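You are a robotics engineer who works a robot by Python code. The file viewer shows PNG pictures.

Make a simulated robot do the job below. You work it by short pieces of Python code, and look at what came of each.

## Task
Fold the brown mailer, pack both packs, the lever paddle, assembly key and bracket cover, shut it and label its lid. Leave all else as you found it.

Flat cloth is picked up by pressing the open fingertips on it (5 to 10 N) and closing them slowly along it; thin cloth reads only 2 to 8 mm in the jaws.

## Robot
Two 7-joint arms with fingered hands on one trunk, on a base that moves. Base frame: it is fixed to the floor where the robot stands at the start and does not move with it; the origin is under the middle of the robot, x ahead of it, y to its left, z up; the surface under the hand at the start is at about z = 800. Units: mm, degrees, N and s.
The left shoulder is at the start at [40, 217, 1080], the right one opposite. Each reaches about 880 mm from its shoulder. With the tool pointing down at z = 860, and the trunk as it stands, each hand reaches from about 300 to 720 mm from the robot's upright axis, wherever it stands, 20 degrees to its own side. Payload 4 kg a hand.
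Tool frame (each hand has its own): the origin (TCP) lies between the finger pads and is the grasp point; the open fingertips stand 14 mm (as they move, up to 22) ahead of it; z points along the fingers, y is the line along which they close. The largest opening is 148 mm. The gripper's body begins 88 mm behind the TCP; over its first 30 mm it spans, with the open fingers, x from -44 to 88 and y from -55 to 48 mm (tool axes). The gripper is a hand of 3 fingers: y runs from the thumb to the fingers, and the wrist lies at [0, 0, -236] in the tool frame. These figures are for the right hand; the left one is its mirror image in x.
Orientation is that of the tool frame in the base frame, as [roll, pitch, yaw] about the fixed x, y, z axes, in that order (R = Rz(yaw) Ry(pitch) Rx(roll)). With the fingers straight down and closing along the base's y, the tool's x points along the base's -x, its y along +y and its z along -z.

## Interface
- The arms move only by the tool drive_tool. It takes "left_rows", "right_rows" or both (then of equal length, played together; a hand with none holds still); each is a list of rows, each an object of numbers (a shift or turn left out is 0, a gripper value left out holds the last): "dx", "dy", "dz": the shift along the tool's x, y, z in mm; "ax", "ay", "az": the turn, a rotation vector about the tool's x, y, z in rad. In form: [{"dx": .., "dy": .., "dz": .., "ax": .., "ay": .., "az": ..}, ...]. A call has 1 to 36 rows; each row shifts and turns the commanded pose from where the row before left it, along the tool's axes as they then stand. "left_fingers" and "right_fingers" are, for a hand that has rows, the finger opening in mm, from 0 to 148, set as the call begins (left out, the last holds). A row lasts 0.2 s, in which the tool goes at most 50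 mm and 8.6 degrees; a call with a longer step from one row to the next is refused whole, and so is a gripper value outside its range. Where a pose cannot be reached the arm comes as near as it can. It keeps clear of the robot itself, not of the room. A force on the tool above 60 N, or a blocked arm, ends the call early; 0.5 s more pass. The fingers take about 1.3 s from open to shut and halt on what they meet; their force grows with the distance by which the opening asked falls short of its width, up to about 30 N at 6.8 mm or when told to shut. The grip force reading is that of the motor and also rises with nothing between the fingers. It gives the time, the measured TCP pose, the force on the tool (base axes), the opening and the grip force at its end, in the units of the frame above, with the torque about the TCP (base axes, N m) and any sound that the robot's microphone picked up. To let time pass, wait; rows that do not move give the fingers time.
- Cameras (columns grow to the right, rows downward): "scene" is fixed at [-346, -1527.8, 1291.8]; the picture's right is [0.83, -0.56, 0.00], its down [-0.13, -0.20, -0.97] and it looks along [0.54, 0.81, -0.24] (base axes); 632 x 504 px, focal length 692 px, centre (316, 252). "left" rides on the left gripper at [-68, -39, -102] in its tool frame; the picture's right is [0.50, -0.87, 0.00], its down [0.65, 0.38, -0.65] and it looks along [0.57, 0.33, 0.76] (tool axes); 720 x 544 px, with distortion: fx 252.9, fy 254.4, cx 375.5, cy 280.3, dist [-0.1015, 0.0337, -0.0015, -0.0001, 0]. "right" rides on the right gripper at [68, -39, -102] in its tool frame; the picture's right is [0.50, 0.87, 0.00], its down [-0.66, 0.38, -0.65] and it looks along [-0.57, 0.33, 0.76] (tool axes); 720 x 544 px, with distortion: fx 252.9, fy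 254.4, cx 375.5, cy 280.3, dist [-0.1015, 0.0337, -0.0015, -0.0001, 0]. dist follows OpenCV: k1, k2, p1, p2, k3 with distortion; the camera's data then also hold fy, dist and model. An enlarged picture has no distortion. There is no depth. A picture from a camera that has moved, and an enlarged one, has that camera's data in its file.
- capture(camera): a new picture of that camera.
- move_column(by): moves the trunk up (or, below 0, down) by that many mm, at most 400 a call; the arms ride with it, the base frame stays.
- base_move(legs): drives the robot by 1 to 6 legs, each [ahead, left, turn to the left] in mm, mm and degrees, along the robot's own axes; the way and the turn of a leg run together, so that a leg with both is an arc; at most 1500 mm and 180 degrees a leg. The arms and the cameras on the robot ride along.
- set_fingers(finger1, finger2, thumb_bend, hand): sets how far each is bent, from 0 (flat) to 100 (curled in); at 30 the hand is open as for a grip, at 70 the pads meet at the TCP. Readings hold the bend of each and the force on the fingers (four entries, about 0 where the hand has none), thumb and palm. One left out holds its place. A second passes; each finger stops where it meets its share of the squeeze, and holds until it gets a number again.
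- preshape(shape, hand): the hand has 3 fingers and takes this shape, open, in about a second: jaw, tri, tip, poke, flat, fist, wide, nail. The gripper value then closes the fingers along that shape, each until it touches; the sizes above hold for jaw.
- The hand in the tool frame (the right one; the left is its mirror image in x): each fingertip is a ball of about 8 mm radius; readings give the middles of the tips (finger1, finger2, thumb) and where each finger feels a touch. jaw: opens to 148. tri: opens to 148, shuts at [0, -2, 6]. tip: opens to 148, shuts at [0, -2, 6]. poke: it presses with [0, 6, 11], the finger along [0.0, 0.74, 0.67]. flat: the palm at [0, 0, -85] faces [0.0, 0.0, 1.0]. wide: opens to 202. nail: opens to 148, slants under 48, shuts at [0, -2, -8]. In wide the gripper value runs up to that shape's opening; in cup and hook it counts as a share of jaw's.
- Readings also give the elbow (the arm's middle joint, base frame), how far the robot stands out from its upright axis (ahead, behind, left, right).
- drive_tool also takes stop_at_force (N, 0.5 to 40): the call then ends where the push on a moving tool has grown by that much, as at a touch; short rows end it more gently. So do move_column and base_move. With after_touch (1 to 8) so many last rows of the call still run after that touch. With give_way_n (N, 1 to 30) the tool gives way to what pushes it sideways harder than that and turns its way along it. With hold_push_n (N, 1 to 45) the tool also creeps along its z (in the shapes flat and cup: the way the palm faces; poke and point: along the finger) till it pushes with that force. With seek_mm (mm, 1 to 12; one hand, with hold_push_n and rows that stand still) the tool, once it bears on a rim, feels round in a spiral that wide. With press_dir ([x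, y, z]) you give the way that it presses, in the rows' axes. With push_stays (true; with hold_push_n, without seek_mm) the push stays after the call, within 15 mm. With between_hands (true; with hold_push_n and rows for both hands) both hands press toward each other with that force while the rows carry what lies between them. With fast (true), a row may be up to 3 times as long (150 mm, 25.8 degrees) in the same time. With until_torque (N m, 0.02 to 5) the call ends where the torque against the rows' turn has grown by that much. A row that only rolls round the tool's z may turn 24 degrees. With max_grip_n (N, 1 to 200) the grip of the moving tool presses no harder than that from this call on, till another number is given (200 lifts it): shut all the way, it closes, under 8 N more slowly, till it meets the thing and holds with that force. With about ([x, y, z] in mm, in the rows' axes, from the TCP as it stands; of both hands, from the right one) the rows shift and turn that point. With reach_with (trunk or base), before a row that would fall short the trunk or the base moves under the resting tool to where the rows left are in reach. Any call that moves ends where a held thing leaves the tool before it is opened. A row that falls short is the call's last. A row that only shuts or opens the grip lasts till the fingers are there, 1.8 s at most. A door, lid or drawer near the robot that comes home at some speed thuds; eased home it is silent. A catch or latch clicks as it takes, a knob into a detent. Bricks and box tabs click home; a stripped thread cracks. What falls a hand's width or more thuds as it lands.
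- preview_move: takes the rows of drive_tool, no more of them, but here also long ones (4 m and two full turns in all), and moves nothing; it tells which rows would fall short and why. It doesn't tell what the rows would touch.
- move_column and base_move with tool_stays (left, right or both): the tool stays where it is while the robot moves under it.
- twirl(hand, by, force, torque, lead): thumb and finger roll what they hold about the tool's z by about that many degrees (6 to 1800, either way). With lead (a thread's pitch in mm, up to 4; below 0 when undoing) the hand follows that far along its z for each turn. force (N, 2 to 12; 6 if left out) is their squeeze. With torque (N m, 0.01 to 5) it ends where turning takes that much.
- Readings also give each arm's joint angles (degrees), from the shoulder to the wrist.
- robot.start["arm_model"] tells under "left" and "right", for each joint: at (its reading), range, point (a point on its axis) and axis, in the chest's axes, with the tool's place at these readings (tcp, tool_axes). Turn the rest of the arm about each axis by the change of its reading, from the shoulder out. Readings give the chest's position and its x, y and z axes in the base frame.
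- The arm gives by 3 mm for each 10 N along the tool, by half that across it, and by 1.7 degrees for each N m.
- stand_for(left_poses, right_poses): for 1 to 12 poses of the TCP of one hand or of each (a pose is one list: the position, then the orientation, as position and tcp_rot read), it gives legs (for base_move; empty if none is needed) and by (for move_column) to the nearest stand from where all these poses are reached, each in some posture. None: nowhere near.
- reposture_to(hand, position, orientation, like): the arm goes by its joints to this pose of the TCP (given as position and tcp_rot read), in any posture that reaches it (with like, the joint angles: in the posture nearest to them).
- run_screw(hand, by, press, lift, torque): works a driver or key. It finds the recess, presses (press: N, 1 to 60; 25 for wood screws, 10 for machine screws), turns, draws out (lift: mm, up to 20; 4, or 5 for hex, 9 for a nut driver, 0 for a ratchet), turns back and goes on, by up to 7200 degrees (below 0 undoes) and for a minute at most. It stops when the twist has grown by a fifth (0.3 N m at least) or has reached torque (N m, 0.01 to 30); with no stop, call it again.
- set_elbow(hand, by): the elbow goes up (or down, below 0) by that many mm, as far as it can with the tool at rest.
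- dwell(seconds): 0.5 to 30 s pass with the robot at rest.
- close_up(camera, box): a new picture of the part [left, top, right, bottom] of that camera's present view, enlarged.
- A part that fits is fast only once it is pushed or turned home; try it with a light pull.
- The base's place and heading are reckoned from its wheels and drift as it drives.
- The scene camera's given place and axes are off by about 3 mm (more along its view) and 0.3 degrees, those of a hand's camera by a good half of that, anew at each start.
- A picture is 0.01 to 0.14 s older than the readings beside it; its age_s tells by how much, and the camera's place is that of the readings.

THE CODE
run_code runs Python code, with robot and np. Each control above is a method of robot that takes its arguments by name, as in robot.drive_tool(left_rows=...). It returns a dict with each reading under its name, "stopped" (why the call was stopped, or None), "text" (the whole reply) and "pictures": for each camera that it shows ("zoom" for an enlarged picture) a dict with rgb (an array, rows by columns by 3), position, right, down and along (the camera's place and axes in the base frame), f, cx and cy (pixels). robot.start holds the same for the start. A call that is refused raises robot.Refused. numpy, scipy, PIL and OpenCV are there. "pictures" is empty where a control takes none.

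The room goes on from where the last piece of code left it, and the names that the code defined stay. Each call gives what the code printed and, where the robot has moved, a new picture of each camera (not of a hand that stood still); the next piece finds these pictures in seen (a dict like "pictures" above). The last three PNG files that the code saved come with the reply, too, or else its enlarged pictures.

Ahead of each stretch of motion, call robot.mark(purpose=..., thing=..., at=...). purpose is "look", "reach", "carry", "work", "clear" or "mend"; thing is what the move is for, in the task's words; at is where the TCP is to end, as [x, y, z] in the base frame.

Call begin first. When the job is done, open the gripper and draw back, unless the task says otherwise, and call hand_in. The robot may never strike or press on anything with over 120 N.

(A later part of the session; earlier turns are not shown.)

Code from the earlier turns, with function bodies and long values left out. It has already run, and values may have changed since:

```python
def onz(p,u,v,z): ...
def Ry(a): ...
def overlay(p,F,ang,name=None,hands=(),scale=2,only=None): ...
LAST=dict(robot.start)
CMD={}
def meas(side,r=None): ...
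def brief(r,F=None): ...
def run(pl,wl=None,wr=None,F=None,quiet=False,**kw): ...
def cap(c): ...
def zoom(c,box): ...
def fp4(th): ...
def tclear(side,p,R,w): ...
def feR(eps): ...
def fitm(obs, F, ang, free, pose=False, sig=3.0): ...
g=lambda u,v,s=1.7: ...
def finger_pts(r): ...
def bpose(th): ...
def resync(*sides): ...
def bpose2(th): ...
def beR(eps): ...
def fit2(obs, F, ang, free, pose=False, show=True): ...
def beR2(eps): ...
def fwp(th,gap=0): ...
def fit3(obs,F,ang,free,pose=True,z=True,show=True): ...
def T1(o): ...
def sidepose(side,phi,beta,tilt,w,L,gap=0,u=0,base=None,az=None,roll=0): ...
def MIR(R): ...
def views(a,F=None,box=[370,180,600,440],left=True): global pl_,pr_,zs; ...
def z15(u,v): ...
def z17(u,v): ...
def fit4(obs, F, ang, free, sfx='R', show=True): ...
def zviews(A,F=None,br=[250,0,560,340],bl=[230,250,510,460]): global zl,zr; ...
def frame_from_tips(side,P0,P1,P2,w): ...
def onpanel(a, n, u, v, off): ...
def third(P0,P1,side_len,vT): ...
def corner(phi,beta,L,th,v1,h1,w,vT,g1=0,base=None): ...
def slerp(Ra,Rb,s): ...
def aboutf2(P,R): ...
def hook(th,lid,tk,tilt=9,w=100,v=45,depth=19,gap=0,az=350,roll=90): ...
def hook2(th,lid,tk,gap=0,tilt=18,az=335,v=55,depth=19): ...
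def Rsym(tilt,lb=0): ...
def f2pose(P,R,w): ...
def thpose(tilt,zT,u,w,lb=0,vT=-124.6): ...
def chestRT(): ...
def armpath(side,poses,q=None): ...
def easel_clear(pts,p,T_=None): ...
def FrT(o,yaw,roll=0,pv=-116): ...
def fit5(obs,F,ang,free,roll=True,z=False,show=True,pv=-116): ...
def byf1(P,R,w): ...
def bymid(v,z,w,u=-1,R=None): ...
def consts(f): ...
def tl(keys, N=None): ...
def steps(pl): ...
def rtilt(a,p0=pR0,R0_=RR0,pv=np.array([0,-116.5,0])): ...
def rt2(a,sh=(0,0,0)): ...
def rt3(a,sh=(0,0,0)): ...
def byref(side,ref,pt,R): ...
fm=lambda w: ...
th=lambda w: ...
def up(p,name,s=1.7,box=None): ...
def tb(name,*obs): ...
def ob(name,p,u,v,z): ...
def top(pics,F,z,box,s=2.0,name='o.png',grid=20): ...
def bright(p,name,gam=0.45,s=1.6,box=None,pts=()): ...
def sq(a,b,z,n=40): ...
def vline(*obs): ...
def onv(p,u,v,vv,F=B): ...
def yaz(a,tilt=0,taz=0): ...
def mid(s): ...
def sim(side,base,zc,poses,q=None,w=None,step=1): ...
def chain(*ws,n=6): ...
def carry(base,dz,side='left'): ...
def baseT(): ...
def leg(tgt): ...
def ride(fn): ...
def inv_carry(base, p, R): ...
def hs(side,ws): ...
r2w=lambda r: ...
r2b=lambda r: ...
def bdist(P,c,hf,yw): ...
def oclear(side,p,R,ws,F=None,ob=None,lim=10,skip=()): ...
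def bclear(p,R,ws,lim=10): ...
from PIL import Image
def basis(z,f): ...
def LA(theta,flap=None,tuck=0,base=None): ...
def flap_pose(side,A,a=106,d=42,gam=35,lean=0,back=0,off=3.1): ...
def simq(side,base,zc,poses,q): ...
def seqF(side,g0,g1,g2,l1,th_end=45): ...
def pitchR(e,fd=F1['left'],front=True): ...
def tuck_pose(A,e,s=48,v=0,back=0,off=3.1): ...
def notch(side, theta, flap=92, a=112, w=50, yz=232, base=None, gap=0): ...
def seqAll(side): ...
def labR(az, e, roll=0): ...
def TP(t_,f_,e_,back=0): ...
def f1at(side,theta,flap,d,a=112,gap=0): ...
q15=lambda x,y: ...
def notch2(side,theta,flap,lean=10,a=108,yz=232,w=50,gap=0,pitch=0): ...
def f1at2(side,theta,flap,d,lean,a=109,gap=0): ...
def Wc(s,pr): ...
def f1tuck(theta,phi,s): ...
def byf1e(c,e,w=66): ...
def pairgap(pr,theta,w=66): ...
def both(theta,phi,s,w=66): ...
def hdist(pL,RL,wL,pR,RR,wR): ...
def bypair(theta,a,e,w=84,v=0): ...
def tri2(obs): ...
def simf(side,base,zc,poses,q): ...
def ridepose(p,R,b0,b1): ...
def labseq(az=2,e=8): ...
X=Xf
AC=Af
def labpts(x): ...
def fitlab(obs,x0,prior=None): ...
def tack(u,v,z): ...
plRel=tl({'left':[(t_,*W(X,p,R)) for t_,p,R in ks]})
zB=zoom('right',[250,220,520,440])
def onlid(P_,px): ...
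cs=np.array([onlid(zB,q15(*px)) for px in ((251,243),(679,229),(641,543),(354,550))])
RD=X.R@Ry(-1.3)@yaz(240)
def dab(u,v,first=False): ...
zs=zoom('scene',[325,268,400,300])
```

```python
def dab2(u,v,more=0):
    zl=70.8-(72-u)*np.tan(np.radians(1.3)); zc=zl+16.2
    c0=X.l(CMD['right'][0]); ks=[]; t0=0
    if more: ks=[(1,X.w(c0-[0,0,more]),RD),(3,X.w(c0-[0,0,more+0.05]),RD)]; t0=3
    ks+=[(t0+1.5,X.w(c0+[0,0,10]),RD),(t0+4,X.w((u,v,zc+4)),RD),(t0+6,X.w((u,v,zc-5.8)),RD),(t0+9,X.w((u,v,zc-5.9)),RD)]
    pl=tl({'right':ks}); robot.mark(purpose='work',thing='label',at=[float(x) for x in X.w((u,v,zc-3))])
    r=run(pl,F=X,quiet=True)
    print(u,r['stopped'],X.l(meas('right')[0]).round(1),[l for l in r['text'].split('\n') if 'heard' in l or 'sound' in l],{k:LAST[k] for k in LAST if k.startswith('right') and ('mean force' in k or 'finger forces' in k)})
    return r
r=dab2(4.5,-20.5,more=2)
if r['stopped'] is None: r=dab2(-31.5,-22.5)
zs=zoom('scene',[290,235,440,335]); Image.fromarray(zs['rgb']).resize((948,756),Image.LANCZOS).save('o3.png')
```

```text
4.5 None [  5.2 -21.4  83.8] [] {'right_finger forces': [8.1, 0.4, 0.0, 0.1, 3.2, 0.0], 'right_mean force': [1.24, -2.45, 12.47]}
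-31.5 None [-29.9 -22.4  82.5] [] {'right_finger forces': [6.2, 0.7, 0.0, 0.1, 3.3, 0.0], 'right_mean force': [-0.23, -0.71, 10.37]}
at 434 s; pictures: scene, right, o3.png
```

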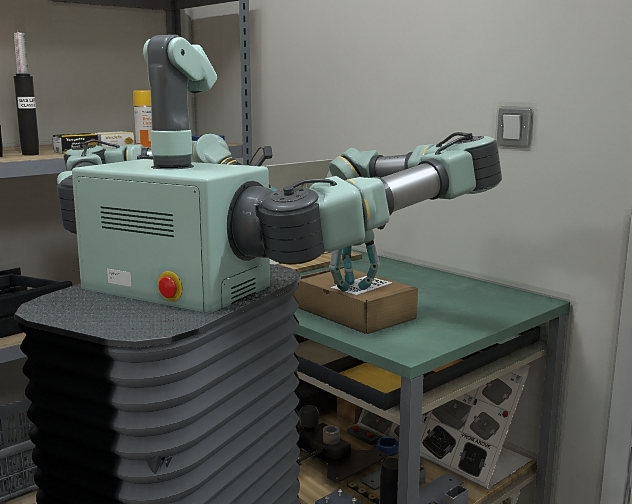

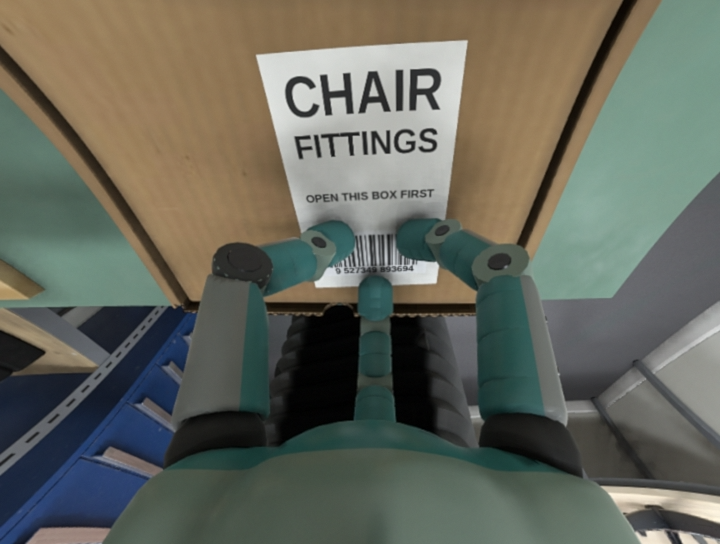

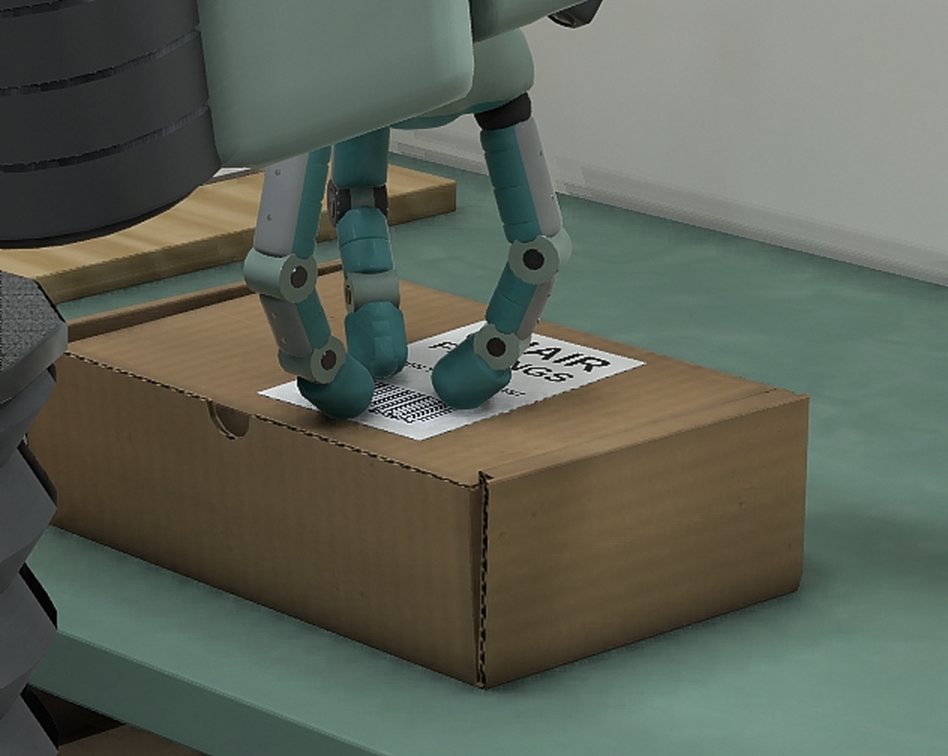

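```python
c0=X.l(CMD['right'][0]); u_=-39.; zc=70.8-(72-u_)*np.tan(np.radians(1.3))+16.2
RD2=X.R@Ry(-3.5)@yaz(240)
pl=tl({'right':[(1.5,X.w(c0+[0,0,10]),RD),(4,X.w((u_,-22.5,zc+3)),RD2),(6,X.w((u_,-22.5,zc-6.6)),RD2),(9,X.w((u_,-22.5,zc-6.7)),RD2)]})
robot.mark(purpose='work',thing='label',at=[float(x) for x in X.w((u_,-22.5,zc-3))])
r=run(pl,wr=12,F=X)
p,R=meas('right'); print([X.l(p+R@t).round(1) for t in np.array(LAST['right_fingertips'])], LAST['right_mean force'])
```

```text
t 435.9 stopped: None
  left pos [ 440.2 -233.2 1013.2] box [-91.   151.95 213.2 ] err [-1.21  1.82 -1.8 ] 0.2 F [-0.9, -0.9, -0.8] T [-0.01, -0.01, -0.01] w 30.4 g 0.0 ff [0.1, 0.0, 0.1, 0.0, 0.0, 0.1]
  right pos [ 512.2 -399.6  882.1] box [-38.42 -21.57  82.1 ] err [0.47 0.99 4.32] 0.3 F [-0.6, -1.2, 9.9] T [0.0, 0.01, 0.03] w 12.7 g 0.0 ff [2.5, 4.1, 0.0, 0.0, 3.5, 0.0]
  | right_touch: [[7.3, 9.9, 14.8], [-9.2, 5.6, 14.7], [-5.2, -13.7, 14.5]]
  | right joints allow a turn about the tool's z of: [190.0, -190.0]
[array([-31.4, -32.8,  77.1]), array([-50.7, -21.4,  77.6]), array([-31.7, -10.6,  77.5])] [0.1, -0.67, 9.21]
at 436 s; pictures: scene, right
```

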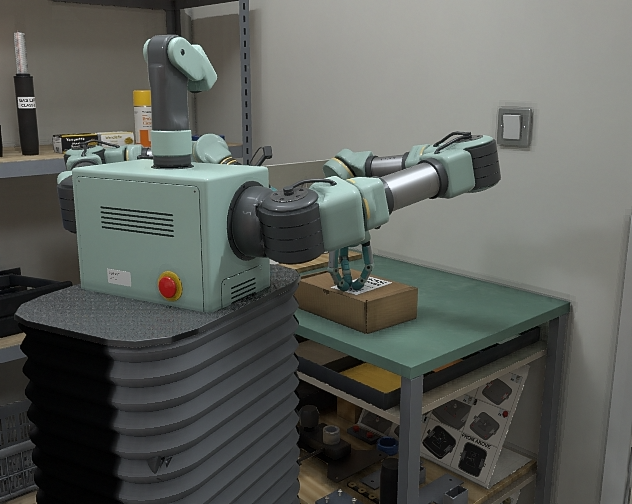

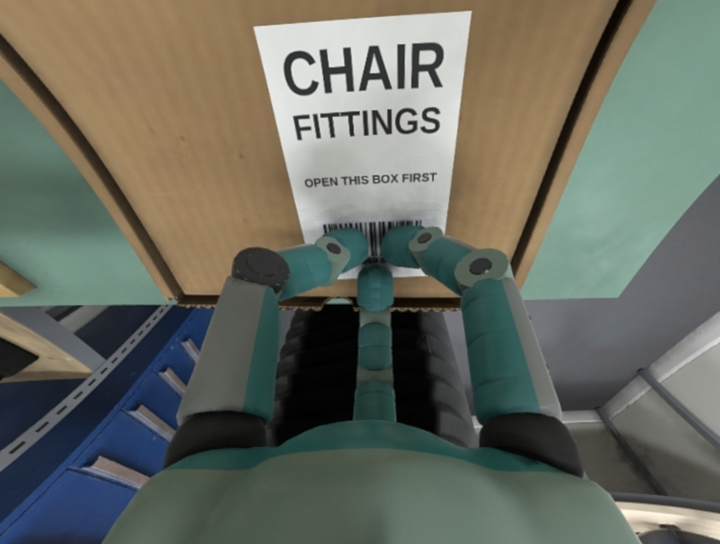

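```python
import inspect
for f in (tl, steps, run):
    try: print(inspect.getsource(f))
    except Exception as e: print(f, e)
c0=X.l(CMD['right'][0]); R=CMD['right'][1]
print(c0, X.l(CMD['left'][0]))
pl=tl({'right':[(2,X.w(c0+np.array([0,0,25])),R),(9,X.w((40,-150,230)),X.R@yaz(240))]})
print(steps(pl))
```

```text
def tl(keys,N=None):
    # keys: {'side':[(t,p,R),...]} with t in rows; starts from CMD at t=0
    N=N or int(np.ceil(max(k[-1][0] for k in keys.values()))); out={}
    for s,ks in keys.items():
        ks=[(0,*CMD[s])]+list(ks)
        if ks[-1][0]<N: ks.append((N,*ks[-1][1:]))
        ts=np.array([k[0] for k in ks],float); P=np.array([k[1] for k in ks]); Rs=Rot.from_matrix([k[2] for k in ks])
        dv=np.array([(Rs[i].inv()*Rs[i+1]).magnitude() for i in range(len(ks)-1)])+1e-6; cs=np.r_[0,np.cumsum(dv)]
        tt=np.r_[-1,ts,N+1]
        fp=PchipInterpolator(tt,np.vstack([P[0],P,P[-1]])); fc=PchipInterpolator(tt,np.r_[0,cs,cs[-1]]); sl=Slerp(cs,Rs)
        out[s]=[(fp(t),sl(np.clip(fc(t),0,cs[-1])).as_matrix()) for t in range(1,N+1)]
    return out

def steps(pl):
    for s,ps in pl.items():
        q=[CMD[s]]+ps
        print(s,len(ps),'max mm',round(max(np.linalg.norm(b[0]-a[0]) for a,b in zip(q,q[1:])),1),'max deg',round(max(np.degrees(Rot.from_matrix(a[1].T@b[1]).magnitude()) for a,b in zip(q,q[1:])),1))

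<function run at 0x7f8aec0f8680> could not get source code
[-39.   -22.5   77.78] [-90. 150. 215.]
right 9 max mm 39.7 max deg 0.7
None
at 436 s; pictures: none, as the robot has not moved
```

```python
robot.mark(purpose='clear',thing='label',at=[float(v) for v in X.w((40,-150,230))])
r=run(pl,wr=70,F=X)
zoom('scene',[290,235,440,335])
```

```text
t 438.2 stopped: None
  left pos [ 443.  -233.  1015.3] box [-88.19 151.83 215.3 ] err [1.59 2.02 0.3 ] 0.2 F [-0.1, 0.2, -0.7] T [-0.02, 0.0, 0.02] w 30.4 g 0.1 ff [0.0, 0.1, 0.0, 0.0, 0.0, 0.0]
  right pos [ 602.4 -520.3 1025.9] box [  37.45 -151.75  225.9 ] err [-2.33 -2.03 -4.1 ] 0.1 F [0.0, 0.0, 0.5] T [-0.01, 0.02, -0.02] w 70.4 g 0.0 ff [0.0, 0.1, 0.0, 0.0, 0.1, 0.0]
  | right joints allow a turn about the tool's z of: [220.0, -140.0]
at 438 s; pictures: scene, right, 762_zoom.png
```

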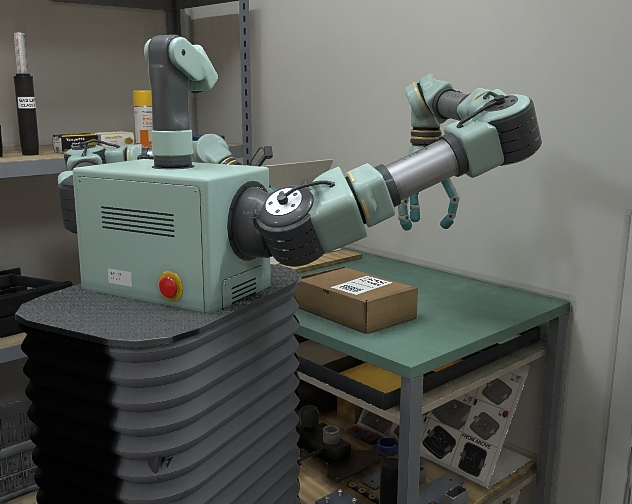

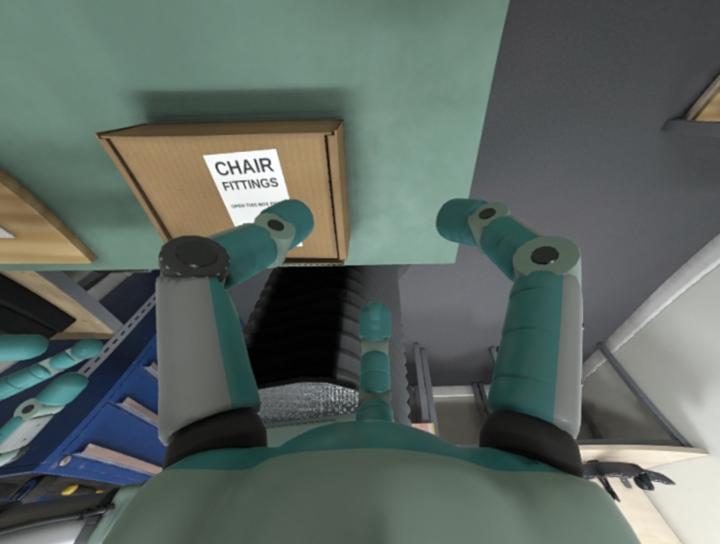

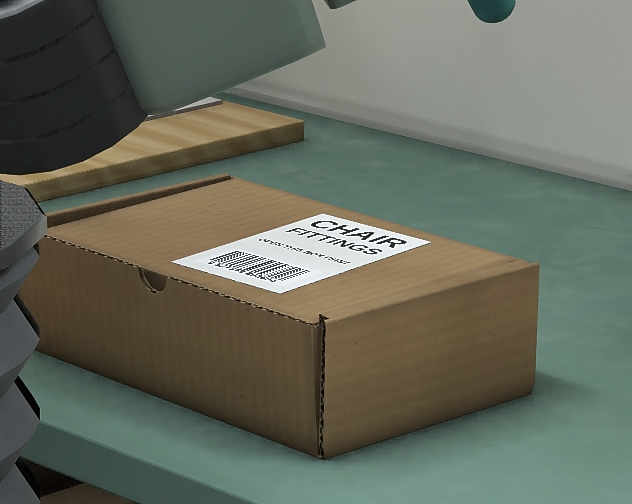

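```python
from PIL import Image
p=robot.capture(camera='left')['pictures']['left']
Image.fromarray(np.asarray(p['rgb']).astype('uint8')).resize((1080,816)).save('final_left.png')
q=robot.close_up(camera='right',box=[80,90,380,300])['pictures']['zoom']
Image.fromarray(np.asarray(q['rgb']).astype('uint8')).save('final_right.png')
```

```text
at 438 s; pictures: final_left.png, final_right.png
```

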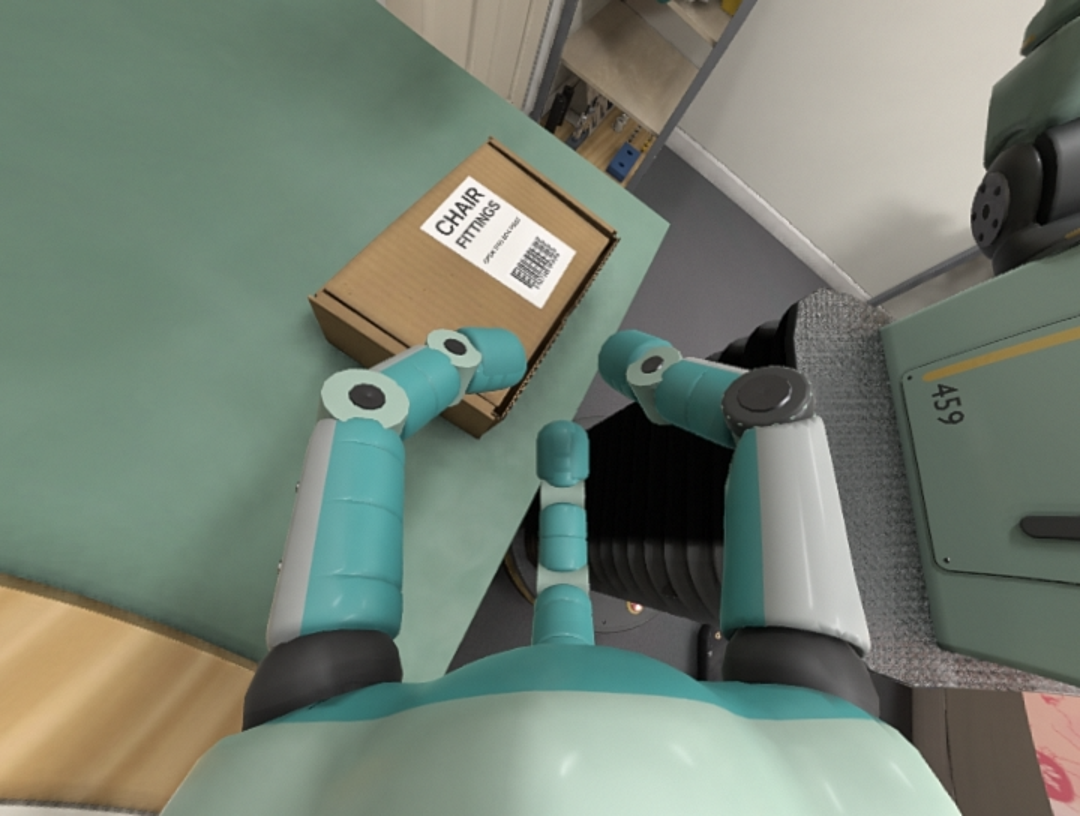

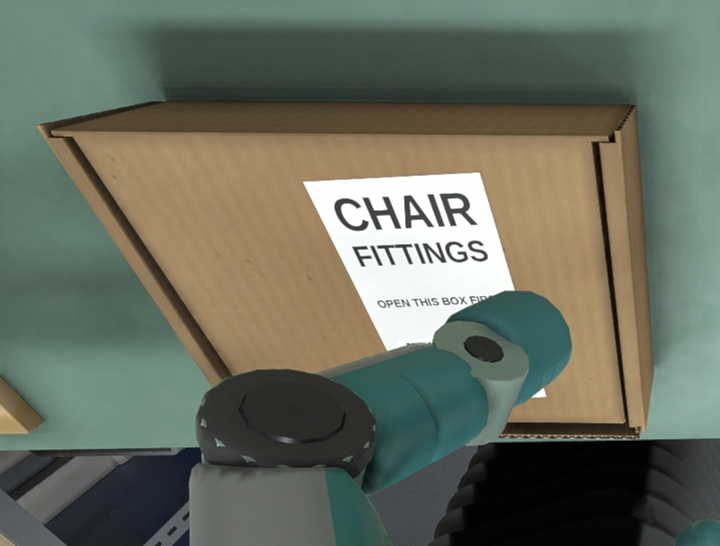

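Request:
hand_in()

```text
Handed in.
```

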